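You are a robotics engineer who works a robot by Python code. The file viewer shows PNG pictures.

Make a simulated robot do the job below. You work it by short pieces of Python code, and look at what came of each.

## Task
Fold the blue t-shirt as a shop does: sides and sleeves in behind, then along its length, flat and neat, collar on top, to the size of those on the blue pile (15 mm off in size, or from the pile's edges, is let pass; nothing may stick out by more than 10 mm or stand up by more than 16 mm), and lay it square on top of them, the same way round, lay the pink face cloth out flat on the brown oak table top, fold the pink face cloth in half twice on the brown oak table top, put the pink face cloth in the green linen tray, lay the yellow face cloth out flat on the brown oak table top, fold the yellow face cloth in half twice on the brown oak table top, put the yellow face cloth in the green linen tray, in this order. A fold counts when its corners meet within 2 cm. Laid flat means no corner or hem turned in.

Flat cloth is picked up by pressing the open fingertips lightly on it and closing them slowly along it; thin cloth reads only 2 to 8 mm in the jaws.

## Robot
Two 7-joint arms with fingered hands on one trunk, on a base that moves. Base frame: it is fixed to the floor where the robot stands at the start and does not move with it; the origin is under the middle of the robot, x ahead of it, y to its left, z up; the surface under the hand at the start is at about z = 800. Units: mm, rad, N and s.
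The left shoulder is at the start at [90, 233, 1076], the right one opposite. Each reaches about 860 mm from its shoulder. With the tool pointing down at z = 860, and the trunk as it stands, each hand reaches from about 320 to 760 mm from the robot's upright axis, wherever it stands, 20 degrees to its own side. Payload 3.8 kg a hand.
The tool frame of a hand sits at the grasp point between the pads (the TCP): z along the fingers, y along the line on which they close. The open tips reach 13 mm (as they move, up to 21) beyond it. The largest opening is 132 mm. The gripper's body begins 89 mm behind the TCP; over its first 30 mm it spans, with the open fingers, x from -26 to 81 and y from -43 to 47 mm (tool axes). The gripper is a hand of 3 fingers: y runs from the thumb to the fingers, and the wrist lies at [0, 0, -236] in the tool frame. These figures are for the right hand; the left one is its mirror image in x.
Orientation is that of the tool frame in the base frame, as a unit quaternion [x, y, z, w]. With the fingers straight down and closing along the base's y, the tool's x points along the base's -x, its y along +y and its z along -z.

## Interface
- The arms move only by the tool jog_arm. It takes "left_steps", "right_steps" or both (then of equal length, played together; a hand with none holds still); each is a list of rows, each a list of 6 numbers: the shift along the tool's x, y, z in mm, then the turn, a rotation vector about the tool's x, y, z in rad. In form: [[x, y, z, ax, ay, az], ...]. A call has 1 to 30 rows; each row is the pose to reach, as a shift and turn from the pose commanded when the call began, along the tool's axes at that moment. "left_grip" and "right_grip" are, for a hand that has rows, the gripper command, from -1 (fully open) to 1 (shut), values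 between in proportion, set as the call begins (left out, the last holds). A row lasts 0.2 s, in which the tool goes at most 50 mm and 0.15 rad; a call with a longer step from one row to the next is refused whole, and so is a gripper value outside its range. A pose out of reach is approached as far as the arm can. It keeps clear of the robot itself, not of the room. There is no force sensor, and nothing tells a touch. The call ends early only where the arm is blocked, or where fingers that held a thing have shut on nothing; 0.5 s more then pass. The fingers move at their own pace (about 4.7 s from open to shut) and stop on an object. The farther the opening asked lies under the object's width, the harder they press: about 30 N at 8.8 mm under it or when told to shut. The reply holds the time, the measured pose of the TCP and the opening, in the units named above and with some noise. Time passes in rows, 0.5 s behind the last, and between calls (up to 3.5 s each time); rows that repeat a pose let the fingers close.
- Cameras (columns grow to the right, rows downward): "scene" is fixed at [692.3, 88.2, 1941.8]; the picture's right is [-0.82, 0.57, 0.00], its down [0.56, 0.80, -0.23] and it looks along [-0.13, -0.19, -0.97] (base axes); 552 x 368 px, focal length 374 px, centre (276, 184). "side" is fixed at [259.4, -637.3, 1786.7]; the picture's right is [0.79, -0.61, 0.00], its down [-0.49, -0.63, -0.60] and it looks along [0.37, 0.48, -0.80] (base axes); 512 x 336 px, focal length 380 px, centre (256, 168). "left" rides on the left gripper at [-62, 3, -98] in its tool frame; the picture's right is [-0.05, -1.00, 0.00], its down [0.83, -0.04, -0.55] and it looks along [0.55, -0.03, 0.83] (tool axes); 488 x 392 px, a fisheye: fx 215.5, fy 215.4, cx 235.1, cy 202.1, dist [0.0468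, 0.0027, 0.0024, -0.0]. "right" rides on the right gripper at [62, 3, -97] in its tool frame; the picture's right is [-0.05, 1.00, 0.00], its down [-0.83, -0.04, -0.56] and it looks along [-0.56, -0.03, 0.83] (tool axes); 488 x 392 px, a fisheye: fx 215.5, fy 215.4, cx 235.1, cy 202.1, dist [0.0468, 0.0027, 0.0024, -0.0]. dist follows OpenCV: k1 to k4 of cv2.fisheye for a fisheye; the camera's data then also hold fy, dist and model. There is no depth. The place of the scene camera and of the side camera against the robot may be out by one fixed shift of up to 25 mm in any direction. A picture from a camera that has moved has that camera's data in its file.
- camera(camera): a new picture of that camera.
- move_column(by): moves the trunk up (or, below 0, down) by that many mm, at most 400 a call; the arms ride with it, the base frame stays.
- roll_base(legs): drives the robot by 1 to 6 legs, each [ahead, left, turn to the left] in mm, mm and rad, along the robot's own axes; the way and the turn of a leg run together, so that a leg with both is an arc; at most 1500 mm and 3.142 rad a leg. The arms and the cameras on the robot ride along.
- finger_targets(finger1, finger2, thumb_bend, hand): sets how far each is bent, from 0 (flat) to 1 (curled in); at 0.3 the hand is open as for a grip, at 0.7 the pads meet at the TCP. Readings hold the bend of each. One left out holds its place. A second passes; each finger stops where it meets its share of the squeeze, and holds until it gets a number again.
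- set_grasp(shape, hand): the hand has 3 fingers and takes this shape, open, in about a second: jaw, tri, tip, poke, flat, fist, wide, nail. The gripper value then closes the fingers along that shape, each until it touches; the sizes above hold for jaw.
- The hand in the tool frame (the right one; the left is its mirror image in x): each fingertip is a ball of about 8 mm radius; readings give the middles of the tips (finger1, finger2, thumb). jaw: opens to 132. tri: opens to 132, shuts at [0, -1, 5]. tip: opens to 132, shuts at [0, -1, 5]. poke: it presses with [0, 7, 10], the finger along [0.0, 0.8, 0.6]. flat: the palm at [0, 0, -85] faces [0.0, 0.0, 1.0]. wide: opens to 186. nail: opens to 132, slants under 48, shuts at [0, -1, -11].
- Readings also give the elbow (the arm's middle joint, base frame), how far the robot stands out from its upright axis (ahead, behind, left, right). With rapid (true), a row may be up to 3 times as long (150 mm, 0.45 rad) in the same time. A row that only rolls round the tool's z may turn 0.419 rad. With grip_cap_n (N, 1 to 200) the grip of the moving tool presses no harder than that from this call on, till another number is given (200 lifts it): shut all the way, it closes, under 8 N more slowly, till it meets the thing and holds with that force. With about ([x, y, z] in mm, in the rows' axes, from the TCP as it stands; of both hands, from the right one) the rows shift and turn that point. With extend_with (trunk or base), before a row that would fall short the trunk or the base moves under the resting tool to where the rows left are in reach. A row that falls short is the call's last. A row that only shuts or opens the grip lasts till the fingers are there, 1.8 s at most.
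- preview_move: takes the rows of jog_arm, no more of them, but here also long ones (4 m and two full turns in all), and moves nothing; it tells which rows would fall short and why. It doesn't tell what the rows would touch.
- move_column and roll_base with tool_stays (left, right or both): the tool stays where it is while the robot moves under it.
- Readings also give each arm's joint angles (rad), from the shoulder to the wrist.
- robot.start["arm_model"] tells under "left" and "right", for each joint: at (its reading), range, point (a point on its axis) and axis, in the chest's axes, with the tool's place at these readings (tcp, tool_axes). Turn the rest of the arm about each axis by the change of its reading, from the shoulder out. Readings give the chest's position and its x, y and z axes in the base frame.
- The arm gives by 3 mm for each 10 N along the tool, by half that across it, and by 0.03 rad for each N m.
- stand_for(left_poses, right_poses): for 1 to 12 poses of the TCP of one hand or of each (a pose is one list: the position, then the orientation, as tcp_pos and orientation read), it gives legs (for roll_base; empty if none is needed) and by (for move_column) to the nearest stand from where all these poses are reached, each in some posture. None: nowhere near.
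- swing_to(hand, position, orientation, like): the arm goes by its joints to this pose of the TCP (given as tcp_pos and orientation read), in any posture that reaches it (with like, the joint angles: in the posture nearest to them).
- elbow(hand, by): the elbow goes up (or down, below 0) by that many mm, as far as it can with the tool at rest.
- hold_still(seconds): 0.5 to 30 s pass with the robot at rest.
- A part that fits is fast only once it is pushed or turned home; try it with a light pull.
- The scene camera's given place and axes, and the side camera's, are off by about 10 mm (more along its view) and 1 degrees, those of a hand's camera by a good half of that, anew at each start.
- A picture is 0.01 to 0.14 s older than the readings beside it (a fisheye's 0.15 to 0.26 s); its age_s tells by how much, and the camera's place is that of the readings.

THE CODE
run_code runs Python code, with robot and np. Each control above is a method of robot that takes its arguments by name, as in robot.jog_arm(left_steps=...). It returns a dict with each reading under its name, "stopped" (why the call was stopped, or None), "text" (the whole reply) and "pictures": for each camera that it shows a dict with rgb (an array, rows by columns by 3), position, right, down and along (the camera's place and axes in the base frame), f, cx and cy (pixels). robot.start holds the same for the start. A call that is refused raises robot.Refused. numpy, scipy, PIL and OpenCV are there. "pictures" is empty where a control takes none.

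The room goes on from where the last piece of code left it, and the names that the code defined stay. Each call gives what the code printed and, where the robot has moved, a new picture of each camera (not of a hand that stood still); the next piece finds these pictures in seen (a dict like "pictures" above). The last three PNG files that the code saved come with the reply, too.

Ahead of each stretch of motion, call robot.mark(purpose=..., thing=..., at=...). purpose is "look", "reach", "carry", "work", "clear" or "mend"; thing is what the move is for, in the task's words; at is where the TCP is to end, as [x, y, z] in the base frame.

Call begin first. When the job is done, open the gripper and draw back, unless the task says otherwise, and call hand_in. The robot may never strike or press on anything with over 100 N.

Request:
begin()

```text
The code runs in /workdir/runs/start0.
t: 0.0
left_tcp_pos: [486.4, 121.9, 1006.5]
left_orientation: [0.0, 1.0, 0.003, -0.003]
left_grip_width: 131.9
left_shape: jaw
left_bend: [0.3, 0.3, 0.3]
left_fingertips: [[-12.0, 73.6, 5.1], [12.6, 74.5, 4.5], [-0.2, -75.8, 4.1]]
left_joint angles: [2.307, 1.093, -1.337, 1.74, -1.187, 1.71, -0.382]
left_elbow: [352.1, 383.2, 1192.0]
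right_tcp_pos: [333.3, -162.2, 1026.2]
right_orientation: [-0.001, 1.0, 0.003, -0.003]
right_grip_width: 131.9
right_shape: jaw
right_bend: [0.3, 0.3, 0.3]
right_fingertips: [[11.9, 73.5, 5.3], [-11.4, 74.6, 4.6], [-0.3, -74.5, 4.2]]
right_joint angles: [2.368, 1.386, -1.175, 2.274, 2.203, -1.693, -0.084]
right_elbow: [287.2, -453.0, 1207.9]
trunk travel left (down, up): [-365.0, 117.0]
robot x, y, heading: [-3.3, 0.4, -0.002]
stands out: [570.0, 280.0, 440.0, 520.0]
chest position: [43.6, -0.0, 1064.1]
chest axes: [[0.8848, 0.0, -0.4659], [0.0, 1.0, 0.0], [0.4659, 0.0, 0.8848]]
at 0 s; pictures: scene, right, left, side
```

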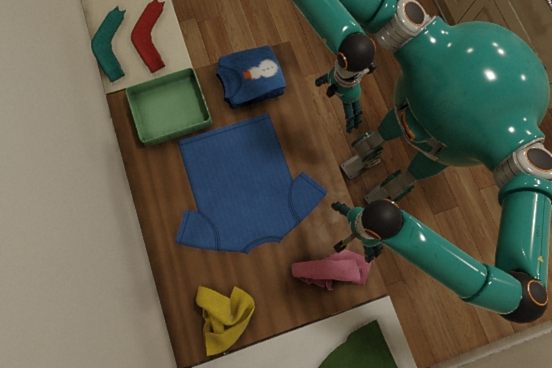

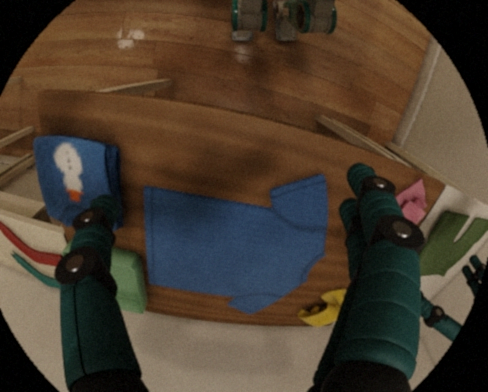

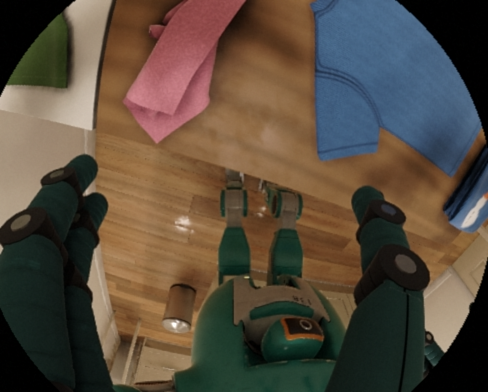

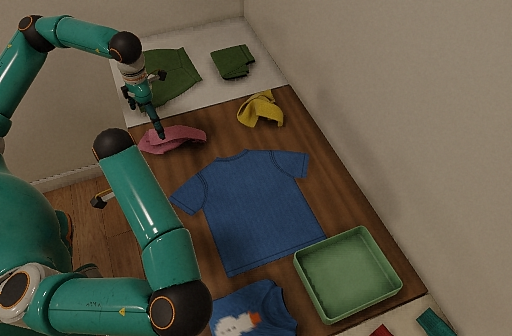

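```python
import numpy as np, cv2, json
from PIL import Image
s=robot.start
for k,v in s.items():
    if k not in('pictures','text'): print(k, v)
for c,p in s['pictures'].items():
    print(c,{k:(v if k!='rgb' else v.shape) for k,v in p.items()})
def save(img,name,scale=2):
    im=Image.fromarray(np.ascontiguousarray(img)); im=im.resize((int(im.width*scale),int(im.height*scale)),Image.LANCZOS); im.save(name)
save(s['pictures']['scene']['rgb'],'scene0.png',3)
save(s['pictures']['side']['rgb'],'side0.png',3)
save(s['pictures']['right']['rgb'],'right0.png',3)
print(dir(robot))
```

```text
stopped None
t 0.0
left_tcp_pos [486.4, 121.9, 1006.5]
left_orientation [0.0, 1.0, 0.003, -0.003]
left_grip_width 131.9
left_shape jaw
left_bend [0.3, 0.3, 0.3]
left_fingertips [[-12.0, 73.6, 5.1], [12.6, 74.5, 4.5], [-0.2, -75.8, 4.1]]
left_joint angles [2.307, 1.093, -1.337, 1.74, -1.187, 1.71, -0.382]
left_elbow [352.1, 383.2, 1192.0]
right_tcp_pos [333.3, -162.2, 1026.2]
right_orientation [-0.001, 1.0, 0.003, -0.003]
right_grip_width 131.9
right_shape jaw
right_bend [0.3, 0.3, 0.3]
right_fingertips [[11.9, 73.5, 5.3], [-11.4, 74.6, 4.6], [-0.3, -74.5, 4.2]]
right_joint angles [2.368, 1.386, -1.175, 2.274, 2.203, -1.693, -0.084]
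right_elbow [287.2, -453.0, 1207.9]
trunk travel left (down, up) [-365.0, 117.0]
robot x, y, heading [-3.3, 0.4, -0.002]
stands out [570.0, 280.0, 440.0, 520.0]
chest position [43.6, -0.0, 1064.1]
chest axes [[0.8848, 0.0, -0.4659], [0.0, 1.0, 0.0], [0.4659, 0.0, 0.8848]]
arm_model {'left': {'at': [2.3068, 1.0931, -1.33745, 1.7394, -1.18647, 1.71077, -0.38223], 'range': [[-1.15192, 2.96706], [-0.40143, 2.56563], [-2.56563, 2.56563], [0.03491, 2.51327], [-2.86234, 2.86234], [-2.00713, 2.00713], [-3.00197, 3.00197]], 'point': [[20.0, 173.9, 0.0], [35.1, 232.8, 32.6], [85.4, 285.2, 96.5], [213.4, 382.6, 257.6], [255.7, 306.6, 306.4], [309.6, 120.6, 365.1], [335.0, 120.9, 316.3]], 'axis': [[0.0, -0.9553, -0.2955], [-0.6713, -0.219, 0.7081], [-0.5201, -0.5415, -0.6605], [0.7752, 0.0254, -0.6312], [-0.2662, 0.9193, -0.29], [0.8217, 0.3737, 0.4303], [-0.4618, -0.0057, 0.887]], 'slides': [False, False, False, False, False, False, False], 'tcp': [418.7, 122.0, 155.5], 'tool_axes': [[-0.887, -0.0008, -0.4618], [-0.0033, 1.0, 0.0048], [0.4618, 0.0057, -0.887]]}, 'right': {'at': [2.36841, 1.38492, -1.1753, 2.27434, 2.20278, -1.69262, -0.08343], 'range': [[-1.15192, 2.96706], [-0.40143, 2.56563], [-2.56563, 2.56563], [0.03491, 2.51327], [-2.86234, 2.86234], [-2.00713, 2.00713], [-3.00197, 3.00197]], 'point': [[20.0, -173.9, 0.0], [34.2, -232.6, 33.4], [65.8, -304.7, 89.6], [148.1, -453.5, 240.9], [162.4, -363.4, 281.4], [165.1, -163.3, 311.5], [190.4, -163.1, 262.6]], 'axis': [[0.0, -0.9553, 0.2955], [0.7156, -0.2064, -0.6673], [0.3261, -0.7461, 0.5806], [-0.8984, -0.0534, 0.436], [0.0134, 0.9888, 0.1488], [0.8849, -0.081, 0.4586], [0.4604, 0.0044, -0.8877]], 'slides': [False, False, False, False, False, False, False], 'tcp': [273.9, -162.3, 101.7], 'tool_axes': [[-0.8877, -0.0023, -0.4605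], [-0.0041, 1.0, 0.0028], [0.4604, 0.0044, -0.8877]]}}
scene {'position': array([ 692.3,   88.2, 1941.8]), 'right': array([-0.8194,  0.5732,  0.    ]), 'down': array([ 0.5581,  0.7977, -0.2285]), 'along': array([-0.131 , -0.1872, -0.9735]), 'f': 373.9, 'cx': 276.0, 'cy': 184.0, 'age_s': 0.116, 'rgb': (368, 552, 3)}
right {'position': array([ 270.8, -159.8, 1123.8]), 'right': array([0.0506, 0.9987, 0.0062]), 'down': array([ 0.8339, -0.0457,  0.5501]), 'along': array([ 0.5497, -0.0228, -0.8351]), 'f': 215.5, 'cx': 235.1, 'cy': 202.1, 'fy': 215.4, 'dist': array([ 0.0468,  0.0027,  0.0024, -0.    ]), 'model': 'fisheye', 'age_s': 0.243, 'rgb': (392, 488, 3)}
left {'position': array([ 548.4,  124.4, 1104. ]), 'right': array([ 0.0517, -0.9986, -0.0078]), 'down': array([-0.8283, -0.0472,  0.5583]), 'along': array([-0.5579, -0.0224, -0.8296]), 'f': 215.5, 'cx': 235.1, 'cy': 202.1, 'fy': 215.4, 'dist': array([ 0.0468,  0.0027,  0.0024, -0.    ]), 'model': 'fisheye', 'age_s': 0.23, 'rgb': (392, 488, 3)}
side {'position': array([ 259.4, -637.3, 1786.7]), 'right': array([ 0.793 , -0.6092,  0.    ]), 'down': array([-0.4859, -0.6324, -0.6033]), 'along': array([ 0.3676,  0.4784, -0.7975]), 'f': 379.5, 'cx': 256.0, 'cy': 168.0, 'age_s': 0.12, 'rgb': (336, 512, 3)}
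['Refused', '__class__', '__delattr__', '__dict__', '__dir__', '__doc__', '__eq__', '__firstlineno__', '__format__', '__ge__', '__getattr__', '__getattribute__', '__getstate__', '__gt__', '__hash__', '__init__', '__init_subclass__', '__le__', '__lt__', '__module__', '__ne__', '__new__', '__reduce__', '__reduce_ex__', '__repr__', '__setattr__', '__sizeof__', '__static_attributes__', '__str__', '__subclasshook__', '__weakref__', '_answer', '_n', 'start']
at 0 s; pictures: scene0.png, side0.png, right0.png
```

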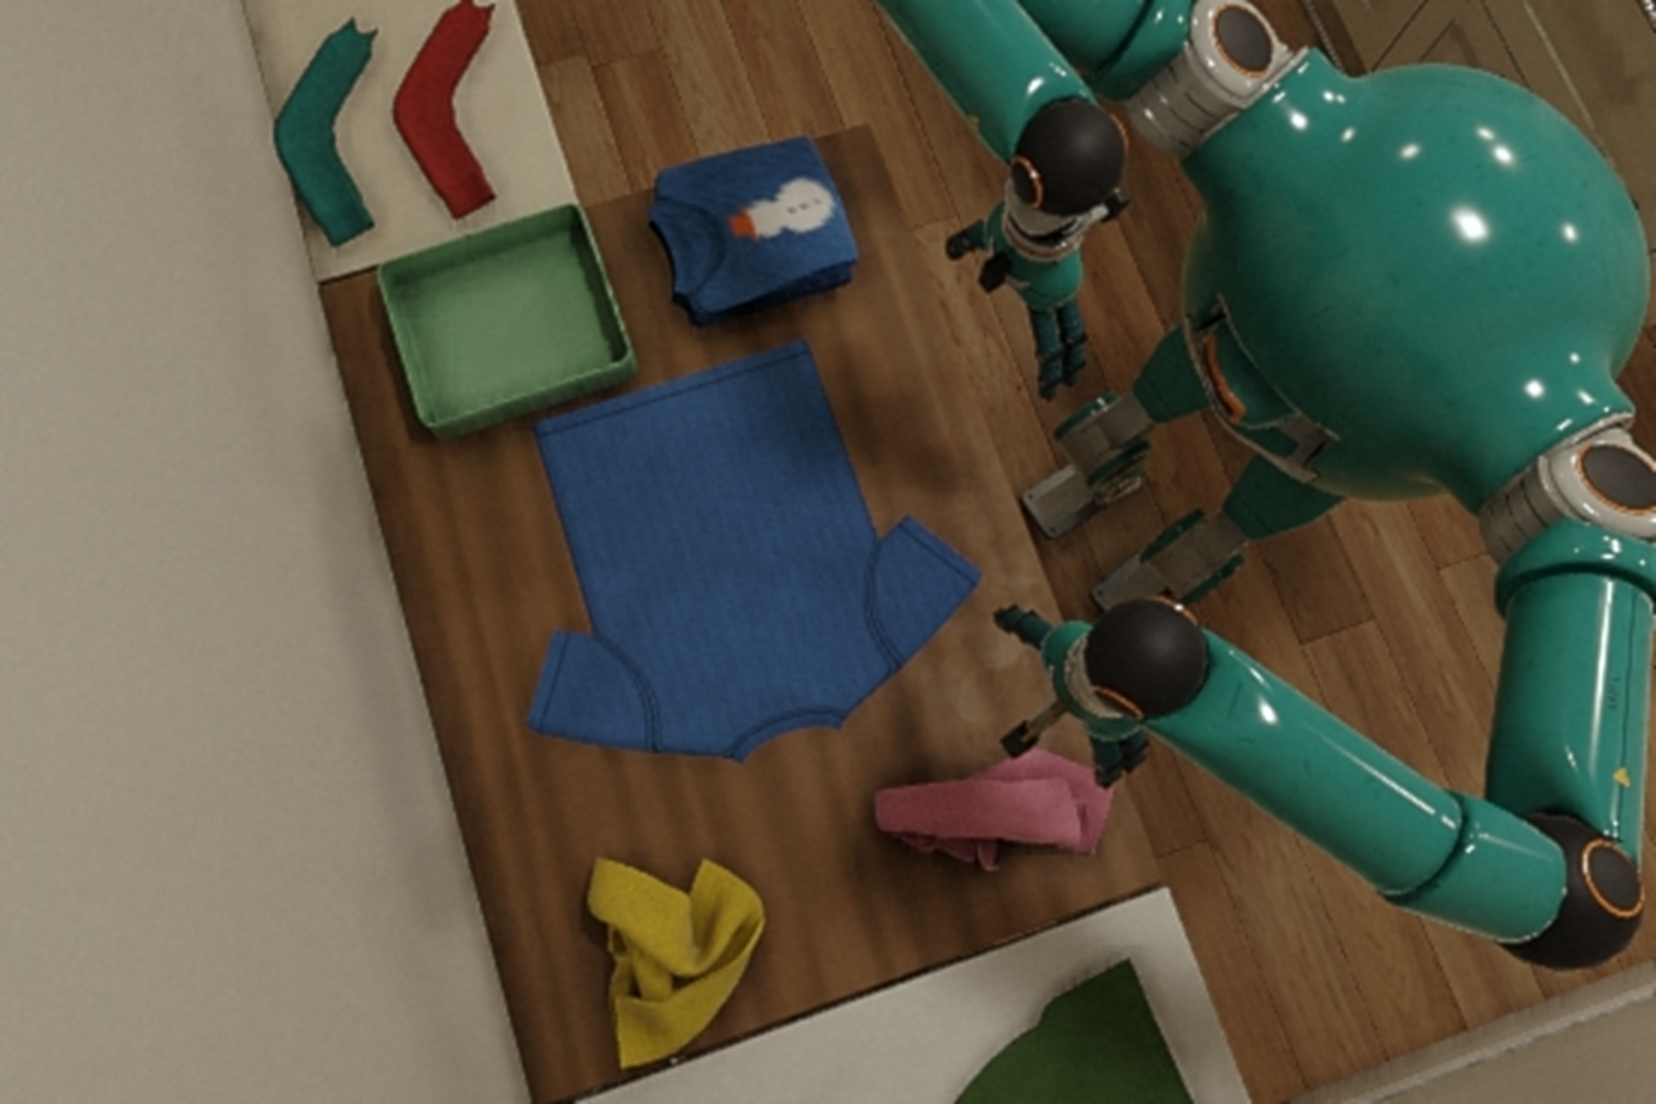

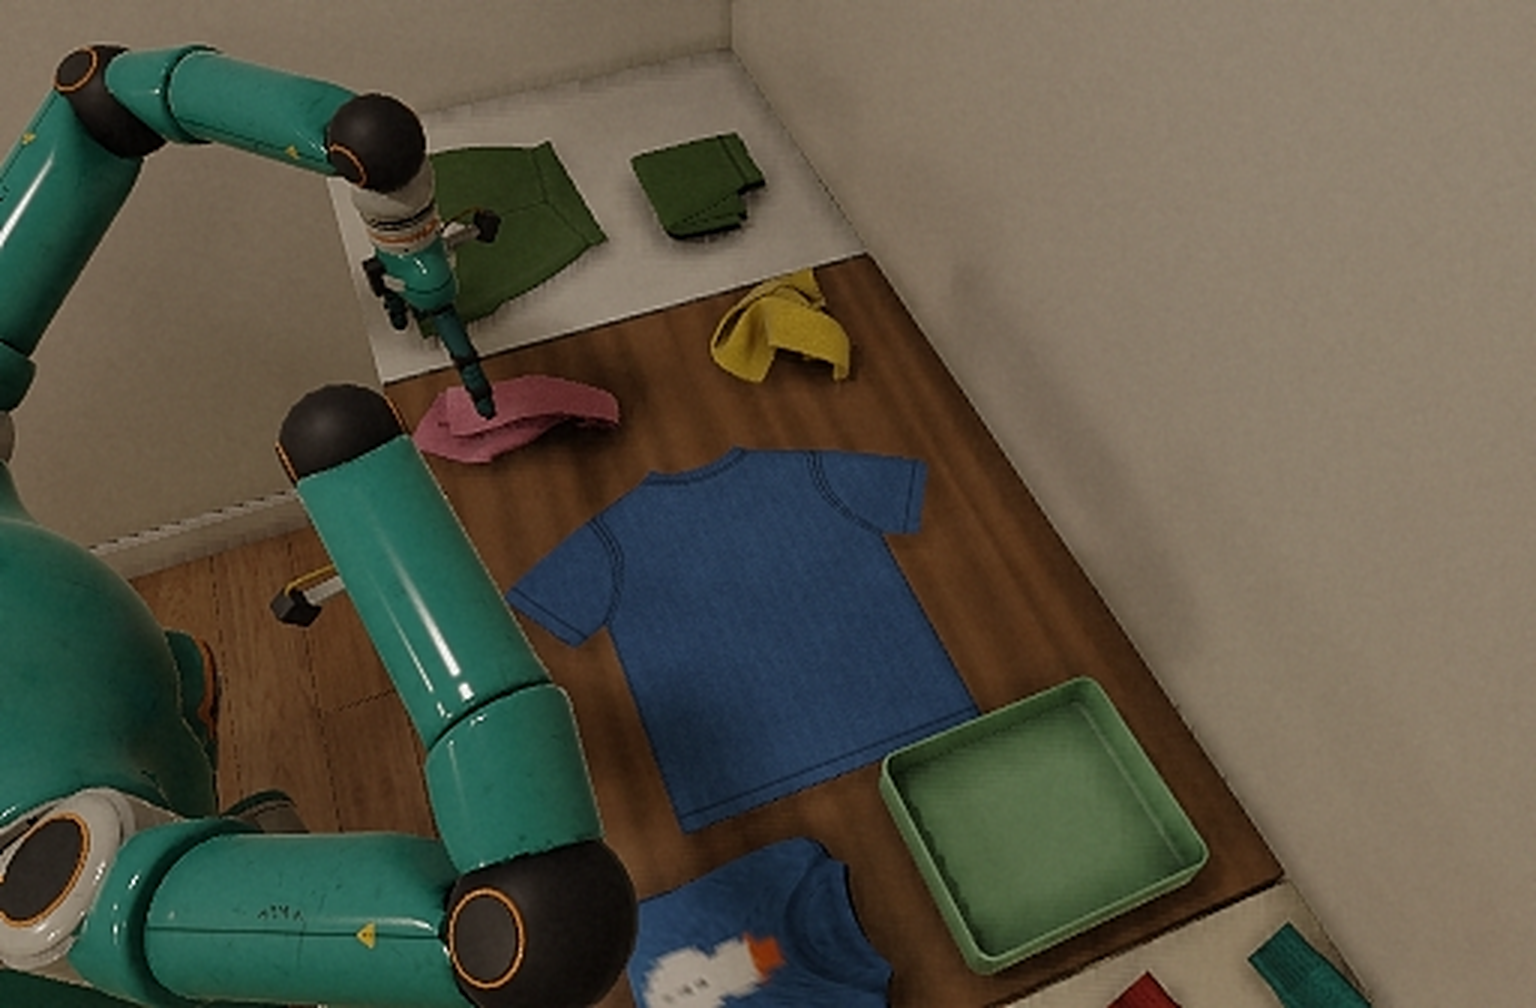

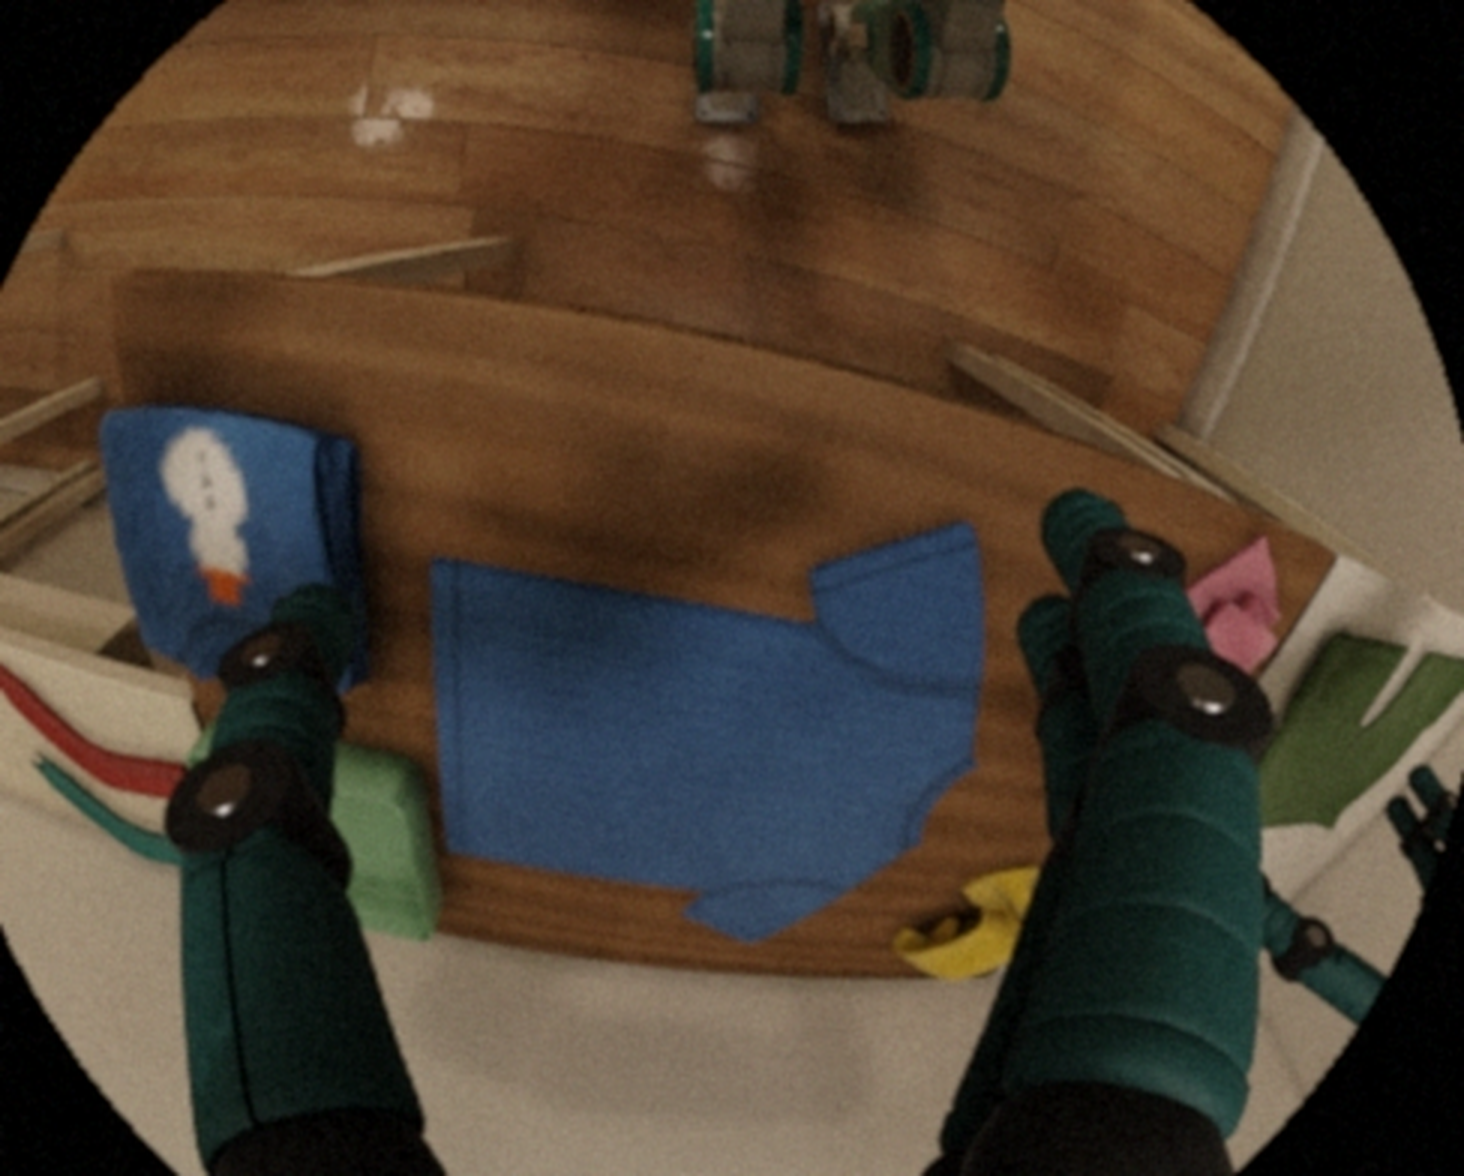

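```python
from scipy.spatial.transform import Rotation as Rot
def proj(p,P):
    P=np.asarray(P,float); d=P-p['position']
    x=d@p['right']; y=d@p['down']; z=d@p['along']
    if p.get('model')=='fisheye':
        r=np.hypot(x,y); th=np.arctan2(r,z); k=p['dist']
        td=th*(1+k[0]*th**2+k[1]*th**4+k[2]*th**6+k[3]*th**8)
        s_=td/np.maximum(r,1e-9)
        return np.stack([p['cx']+p['f']*x*s_,p['cy']+p['fy']*y*s_],-1)
    return np.stack([p['cx']+p['f']*x/z,p['cy']+p['f']*y/z],-1)
def ray(p,u,v):
    x=(u-p['cx'])/p['f']; y=(v-p['cy'])/p.get('fy',p['f'])
    if p.get('model')=='fisheye':
        td=np.hypot(x,y); th=td; k=p['dist']
        for i in range(20):
            th=th-(th*(1+k[0]*th**2+k[1]*th**4+k[2]*th**6)-td)/(1+3*k[0]*th**2+5*k[1]*th**4+7*k[2]*th**6)
        s_=np.sin(th)/max(td,1e-9); d=p['right']*x*s_+p['down']*y*s_+p['along']*np.cos(th)
    else: d=p['right']*x+p['down']*y+p['along']
    return d/np.linalg.norm(d)
def bp(p,u,v,z=800):
    d=ray(p,u,v); return p['position']+d*(z-p['position'][2])/d[2]
def grab(c,n=6):
    ims=[]
    for i in range(n):
        r=robot.camera(camera=c); p=r['pictures'][c]; ims.append(p['rgb'].astype(np.float32))
    p=dict(p); p['rgb']=np.clip(np.mean(ims,0),0,255).astype(np.uint8); return p
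def top(p,name=None,x0=250,x1=1100,y0=-650,y1=500,z=800,sc=1.2,grid=50,gain=1.3,pts=None):
    # up = +x, left = +y
    H=int((x1-x0)*sc); W=int((y1-y0)*sc)
    X,Y=np.meshgrid(x1-np.arange(H)/sc,y1-np.arange(W)/sc,indexing='ij')
    uv=proj(p,np.stack([X,Y,np.full_like(X,z)],-1)).astype(np.float32)
    im=cv2.remap(p['rgb'],uv[...,0]-0.5,uv[...,1]-0.5,cv2.INTER_CUBIC)
    im=np.clip(im.astype(float)*gain,0,255).astype(np.uint8)
    if grid:
        o=im.copy()
        for x in range(int(np.ceil(x0/grid)*grid),int(x1)+1,grid):
            r=int(round((x1-x)*sc)); cv2.line(o,(0,r),(W,r),(255,255,255),1)
        for y in range(int(np.ceil(y0/grid)*grid),int(y1)+1,grid):
            c=int(round((y1-y)*sc)); cv2.line(o,(c,0),(c,H),(255,255,255),1)
        im=cv2.addWeighted(im,0.8,o,0.2,0)
        for x in range(int(np.ceil(x0/grid)*grid),int(x1)+1,grid):
            cv2.putText(im,str(x),(2,int((x1-x)*sc)-2),0,0.4,(255,255,0),1)
        for y in range(int(np.ceil(y0/grid)*grid),int(y1)+1,grid):
            cv2.putText(im,str(y),(int((y1-y)*sc)+2,12),0,0.4,(255,255,0),1)
    if pts is not None:
        for q in pts: cv2.circle(im,(int(round((y1-q[1])*sc)),int(round((x1-q[0])*sc))),3,(255,0,0),1)
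    if name: Image.fromarray(im).save(name)
    return im
P0={c:grab(c,8) for c in ['scene','side','left','right']}
top(P0['scene'],'t_scene.png'); top(P0['side'],'t_side.png'); top(P0['right'],'t_right.png');
```

```text
at 0 s; pictures: t_scene.png, t_side.png, t_right.png
```

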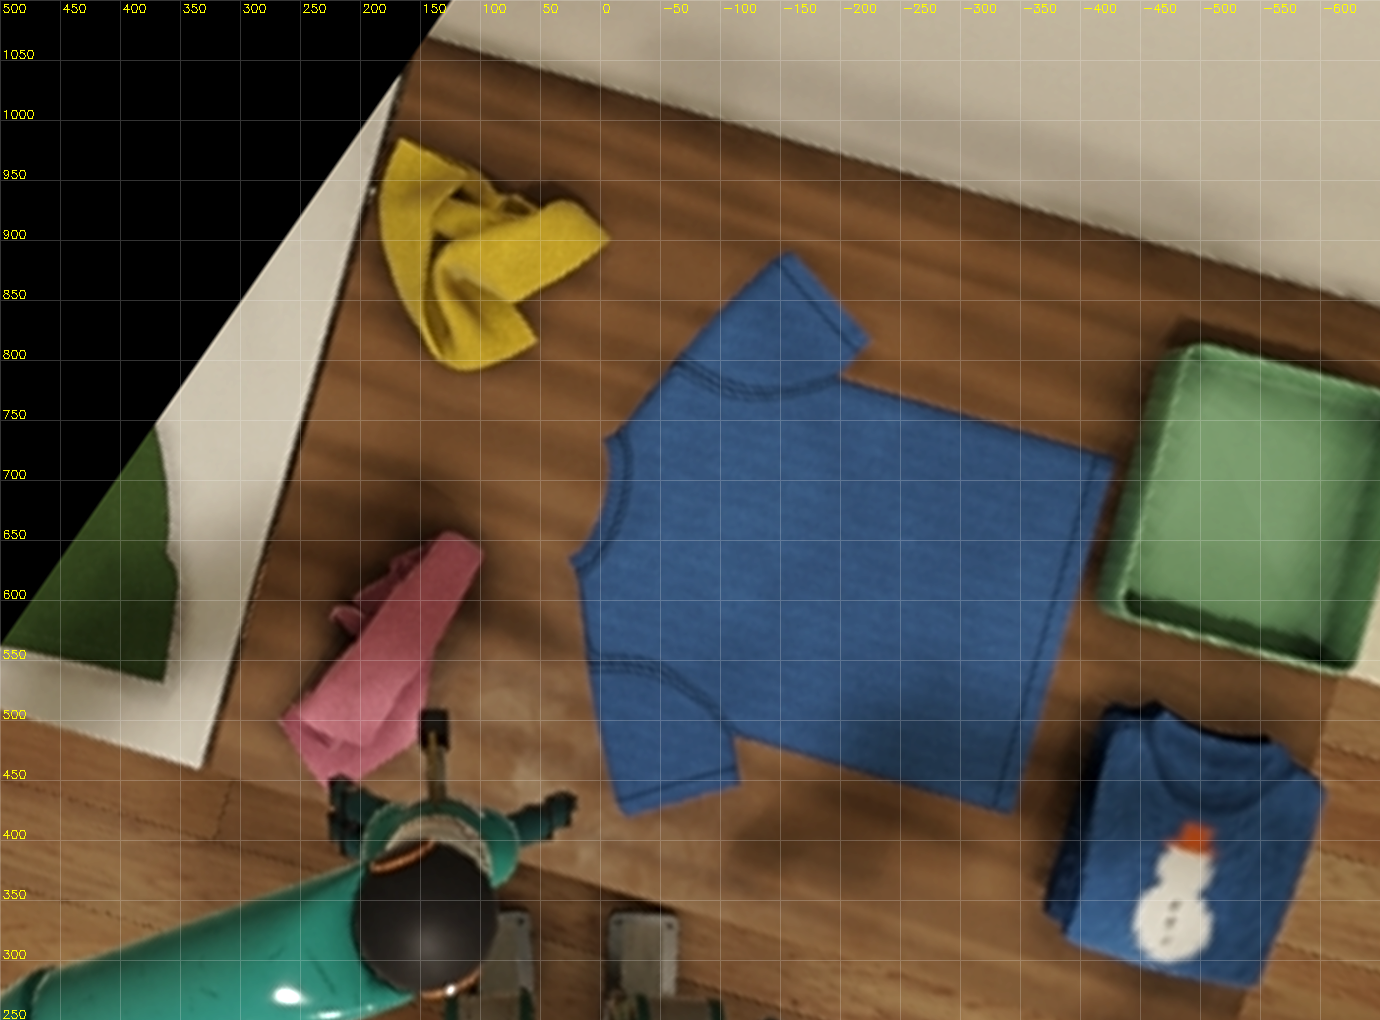

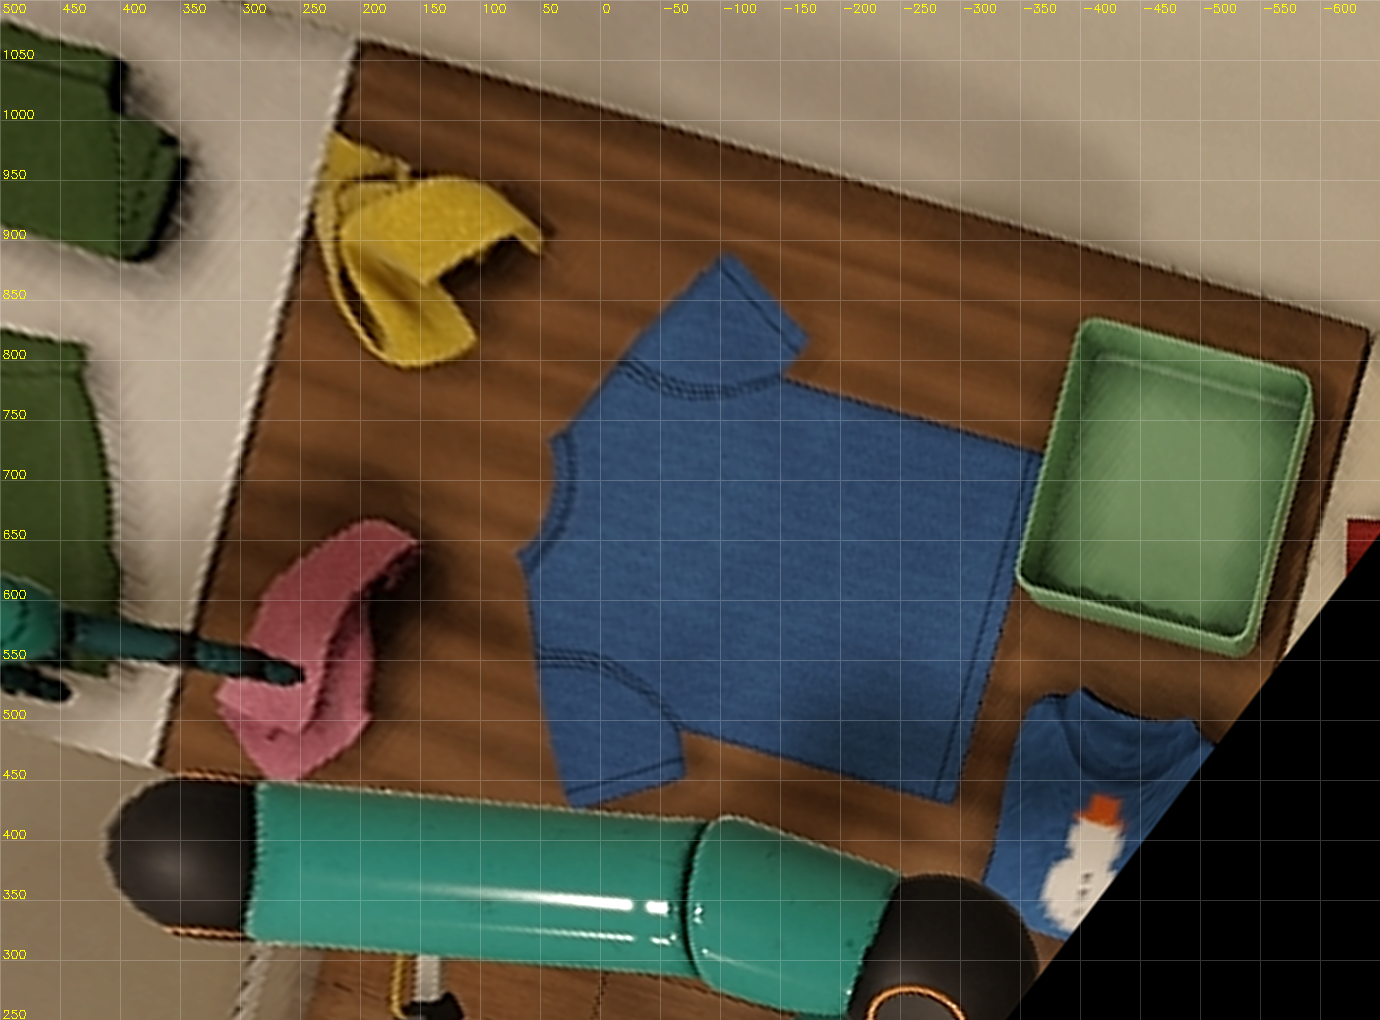

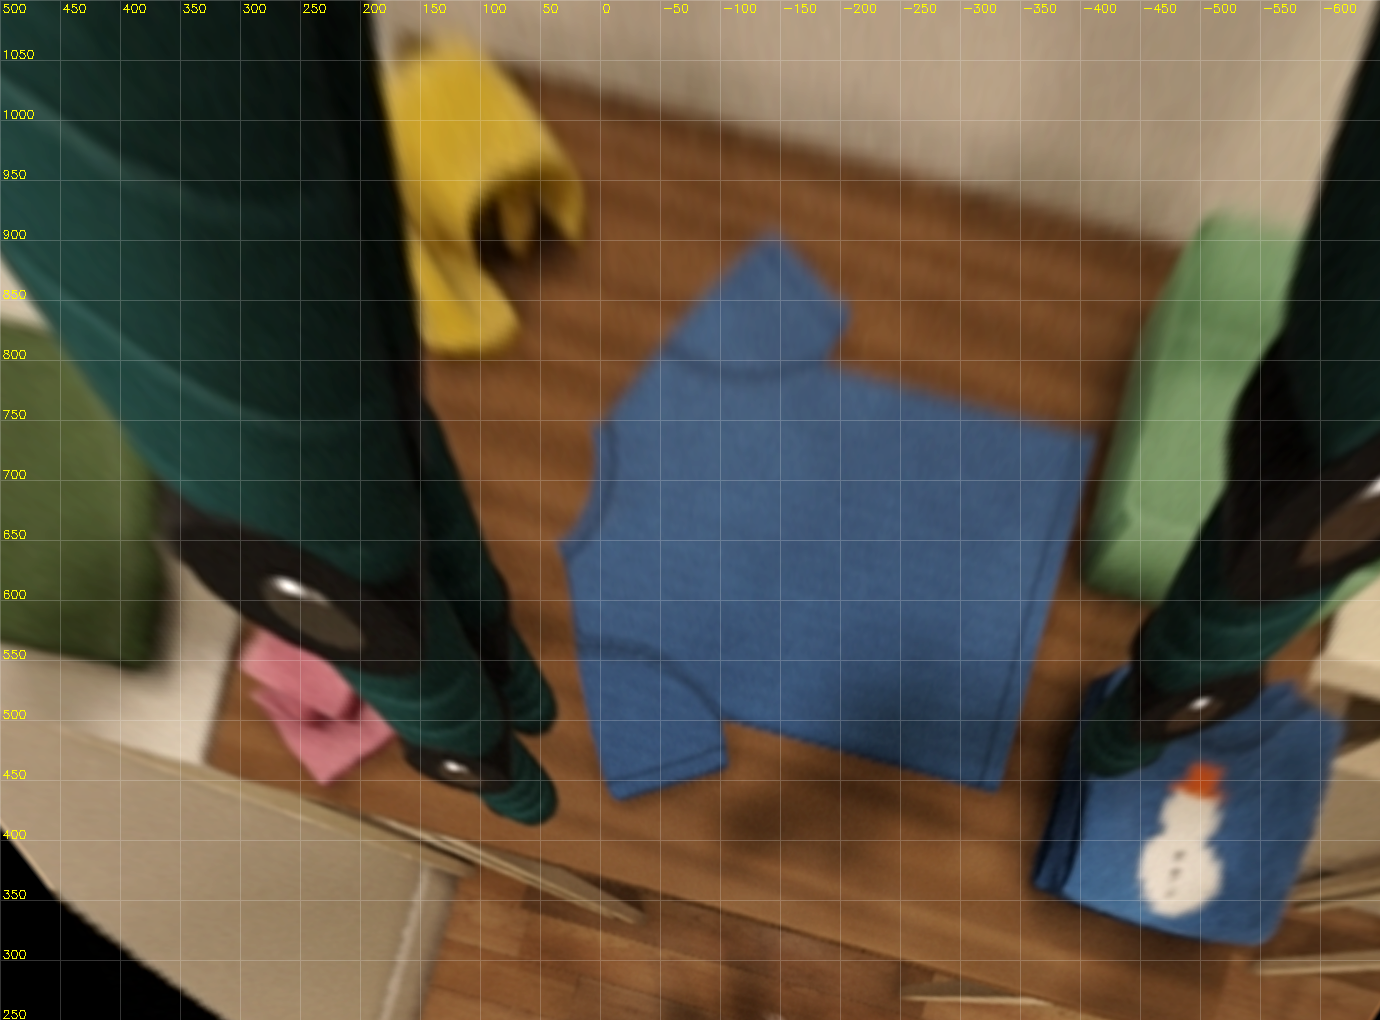

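```python
def crop(p,u0,v0,u1,v1,name=None,sc=6,gain=1.4,step=10,pts=None):
    im=p['rgb'][v0:v1,u0:u1]
    im=cv2.resize(im,None,fx=sc,fy=sc,interpolation=cv2.INTER_CUBIC)
    im=np.clip(im.astype(float)*gain,0,255).astype(np.uint8)
    if step:
        o=im.copy()
        for u in range(int(np.ceil(u0/step)*step),u1,step):
            cv2.line(o,(int((u-u0)*sc),0),(int((u-u0)*sc),im.shape[0]),(255,255,255),1)
        for v in range(int(np.ceil(v0/step)*step),v1,step):
            cv2.line(o,(0,int((v-v0)*sc)),(im.shape[1],int((v-v0)*sc)),(255,255,255),1)
        im=cv2.addWeighted(im,0.85,o,0.15,0)
        for u in range(int(np.ceil(u0/step)*step),u1,step):
            cv2.putText(im,str(u),(int((u-u0)*sc)+1,10),0,0.35,(255,255,0),1)
        for v in range(int(np.ceil(v0/step)*step),v1,step):
            cv2.putText(im,str(v),(0,int((v-v0)*sc)-1),0,0.35,(255,255,0),1)
    if pts is not None:
        for q in pts: cv2.circle(im,(int(round((q[0]-u0)*sc)),int(round((q[1]-v0)*sc))),4,(255,0,0),1)
    if name: Image.fromarray(im).save(name)
    return im
def pose(r,h): return np.array(r[h+'_tcp_pos']),Rot.from_quat(r[h+'_orientation'])
def tips(r,h):
    t,R=pose(r,h); return t+R.apply(np.array(r[h+'_fingertips']))
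T=np.vstack([tips(s,'left'),tips(s,'right')])
print(T); print(proj(P0['scene'],T)); print(proj(P0['side'],T))
top(P0['left'],'t_left.png')
crop(P0['scene'],160,30,400,300,'a.png',sc=5,pts=proj(P0['scene'],T))
crop(P0['side'],90,70,340,300,'b.png',sc=5,pts=proj(P0['side'],T));
```

```text
[[ 498.37050933  195.52949067 1001.76977694]
 [ 473.77456826  196.42543174 1002.52275259]
 [ 486.57403247   46.12596753 1001.94415581]
 [ 321.22273257  -88.69371612 1021.41295065]
 [ 344.52429054  -87.55091533 1021.97987438]
 [ 333.72242547 -236.67273032 1021.55091453]]
[[365.5423878  262.06843856]
 [373.69159511 256.52973949]
 [332.867863   210.13151506]
 [353.50311325 131.2651709 ]
 [346.72818924 136.35137655]
 [316.08576316  91.23911148]]
[[147.54770538 110.25244321]
 [139.74351553 113.53065906]
 [169.5043875  142.68081794]
 [135.14190459 203.90303233]
 [143.76310277 198.35998395]
 [171.27279831 246.78657355]]
at 0 s; pictures: t_left.png, a.png, b.png
```

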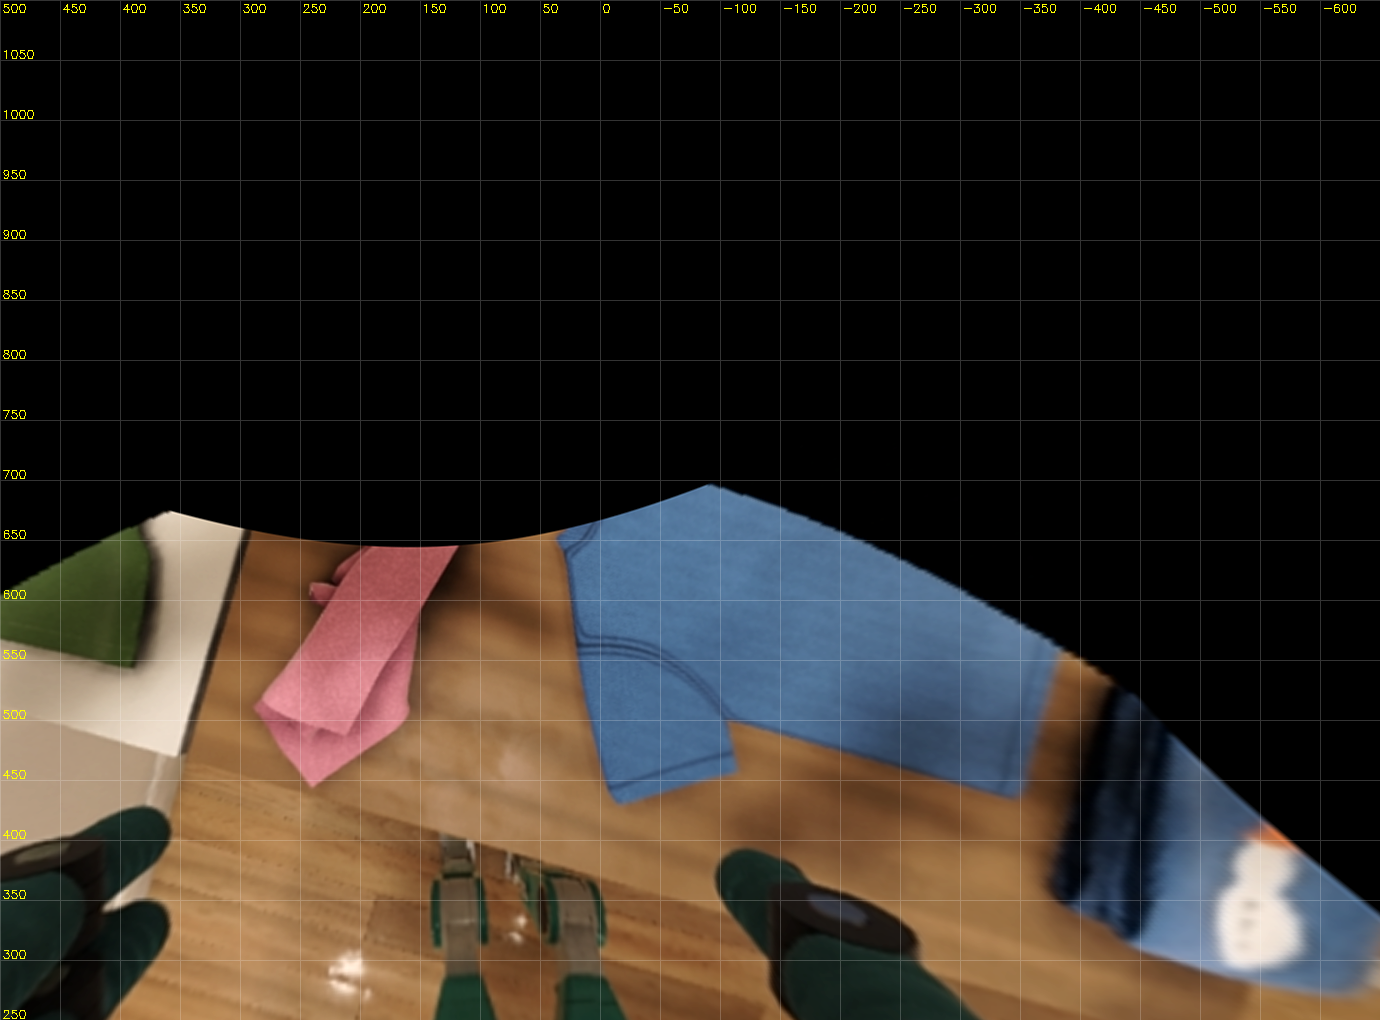

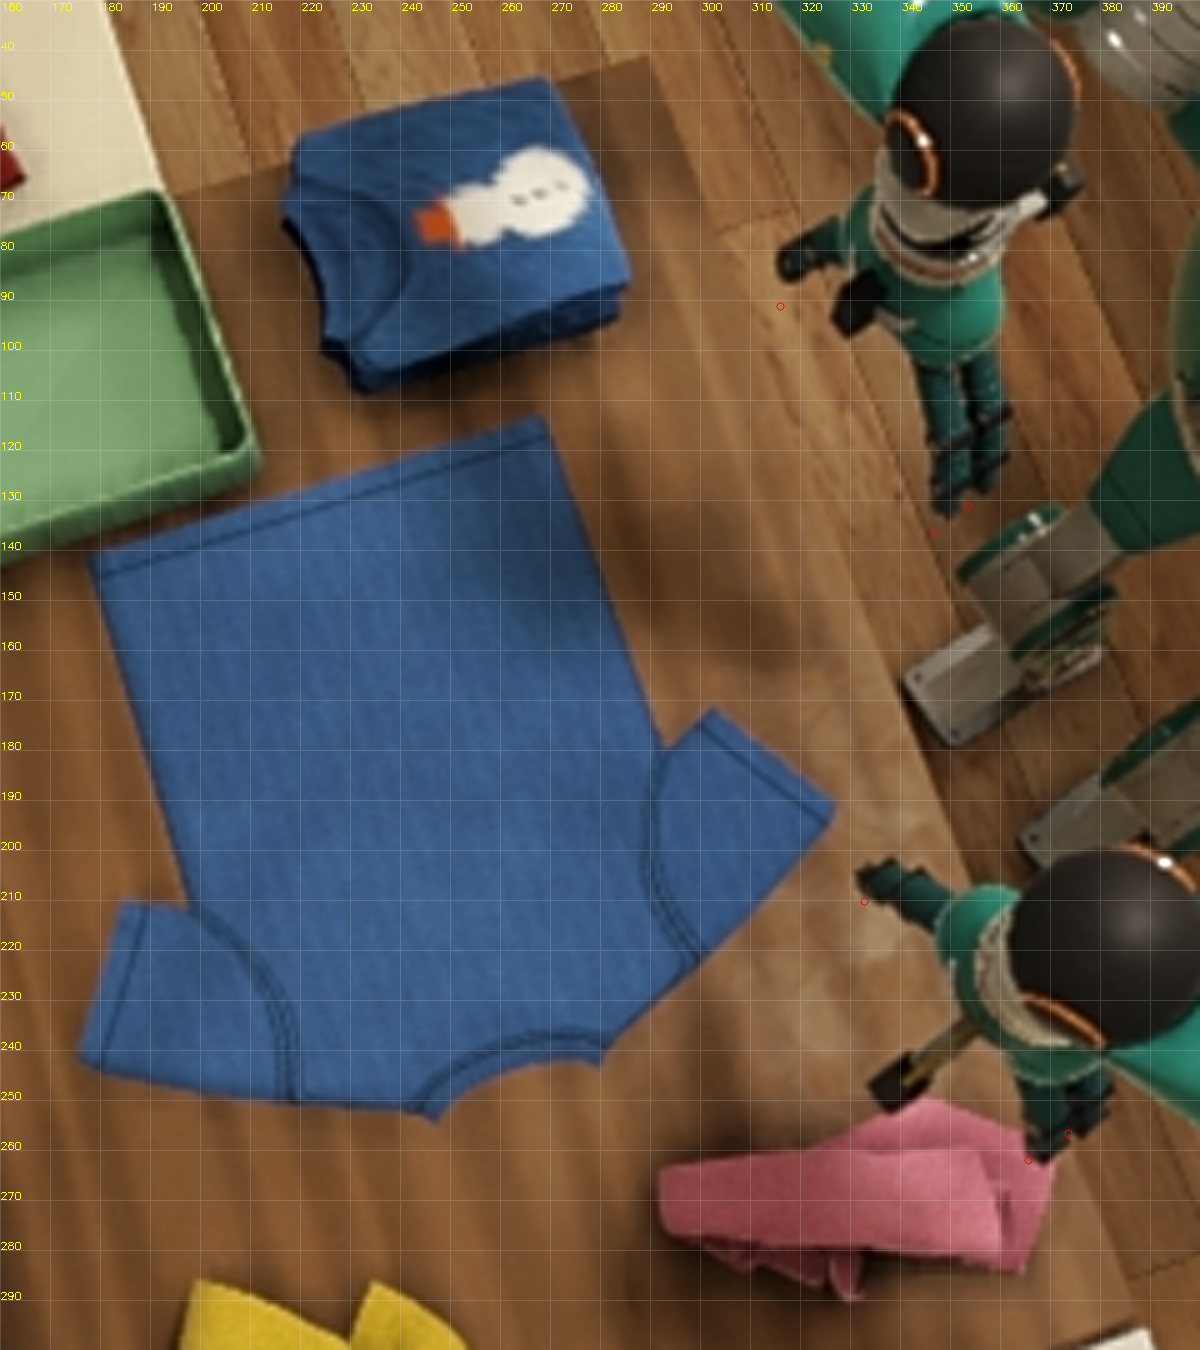

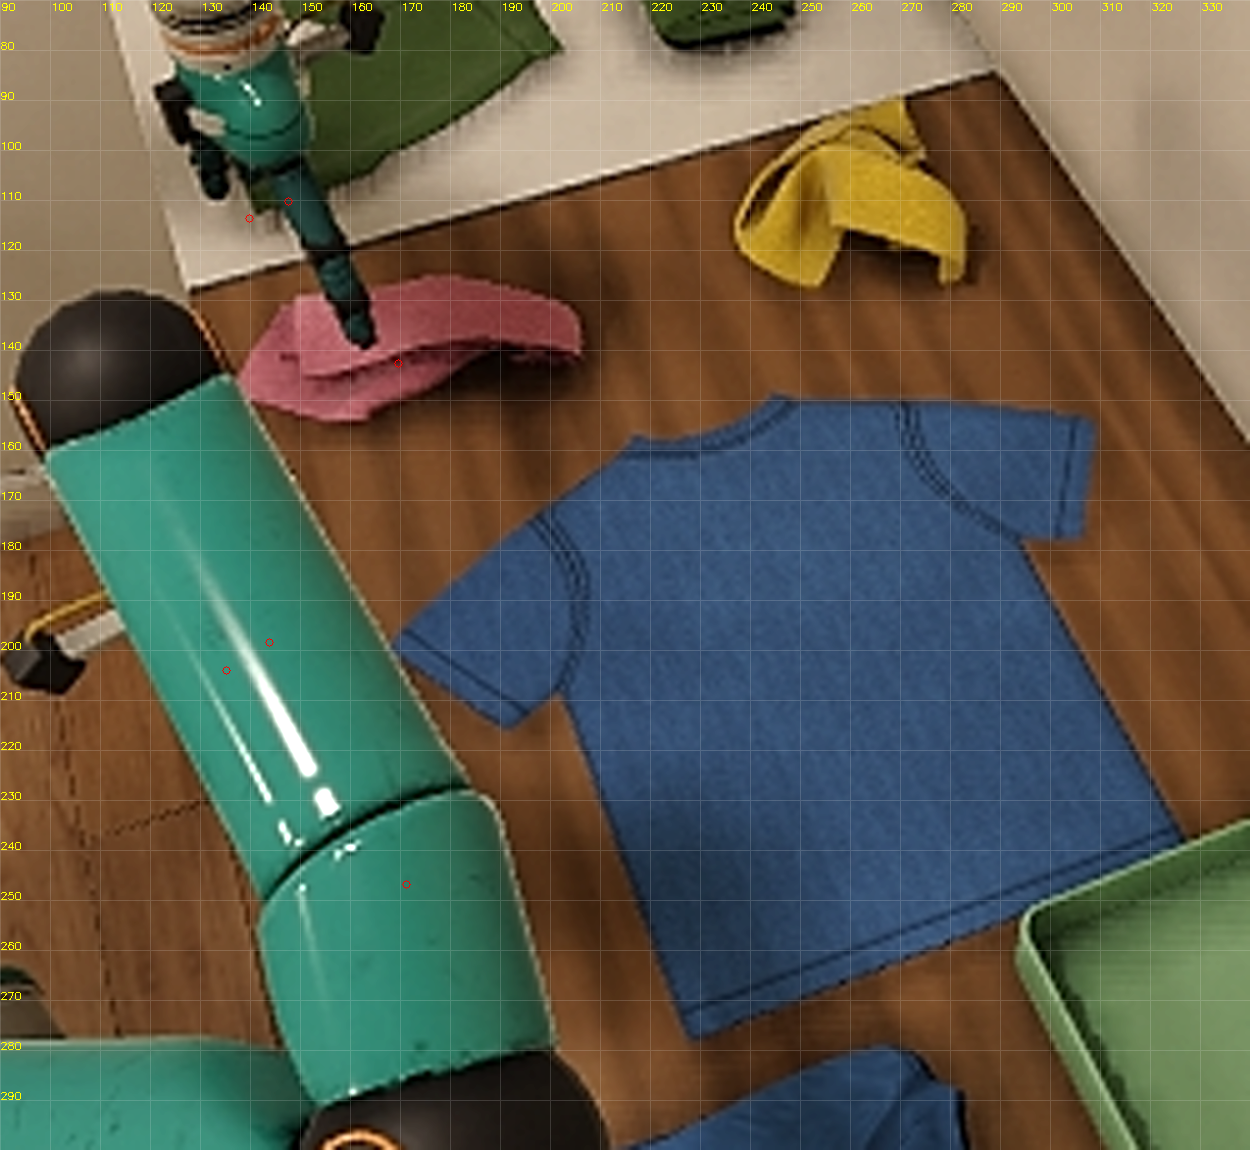

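```python
crop(P0['right'],20,110,350,330,'a.png',sc=4)
crop(P0['left'],100,0,488,250,'b.png',sc=3.5,gain=1.1)
W=np.array([pose(s,h)[0]+pose(s,h)[1].apply([0,0,-236]) for h in('left','right')])
print(W,proj(P0['scene'],W),proj(P0['side'],W))
crop(P0['side'],0,0,260,260,'c.png',sc=4.5,pts=proj(P0['side'],W));
```

```text
[[ 487.81597451  120.48402549 1242.49150415]
 [ 334.71738907 -163.61455712 1262.19150416]] [[375.16687986 222.06708176]
 [349.56598928  62.68802336]] [[135.09898149  55.12399227]
 [126.87929619 156.87363443]]
at 0 s; pictures: a.png, b.png, c.png
```

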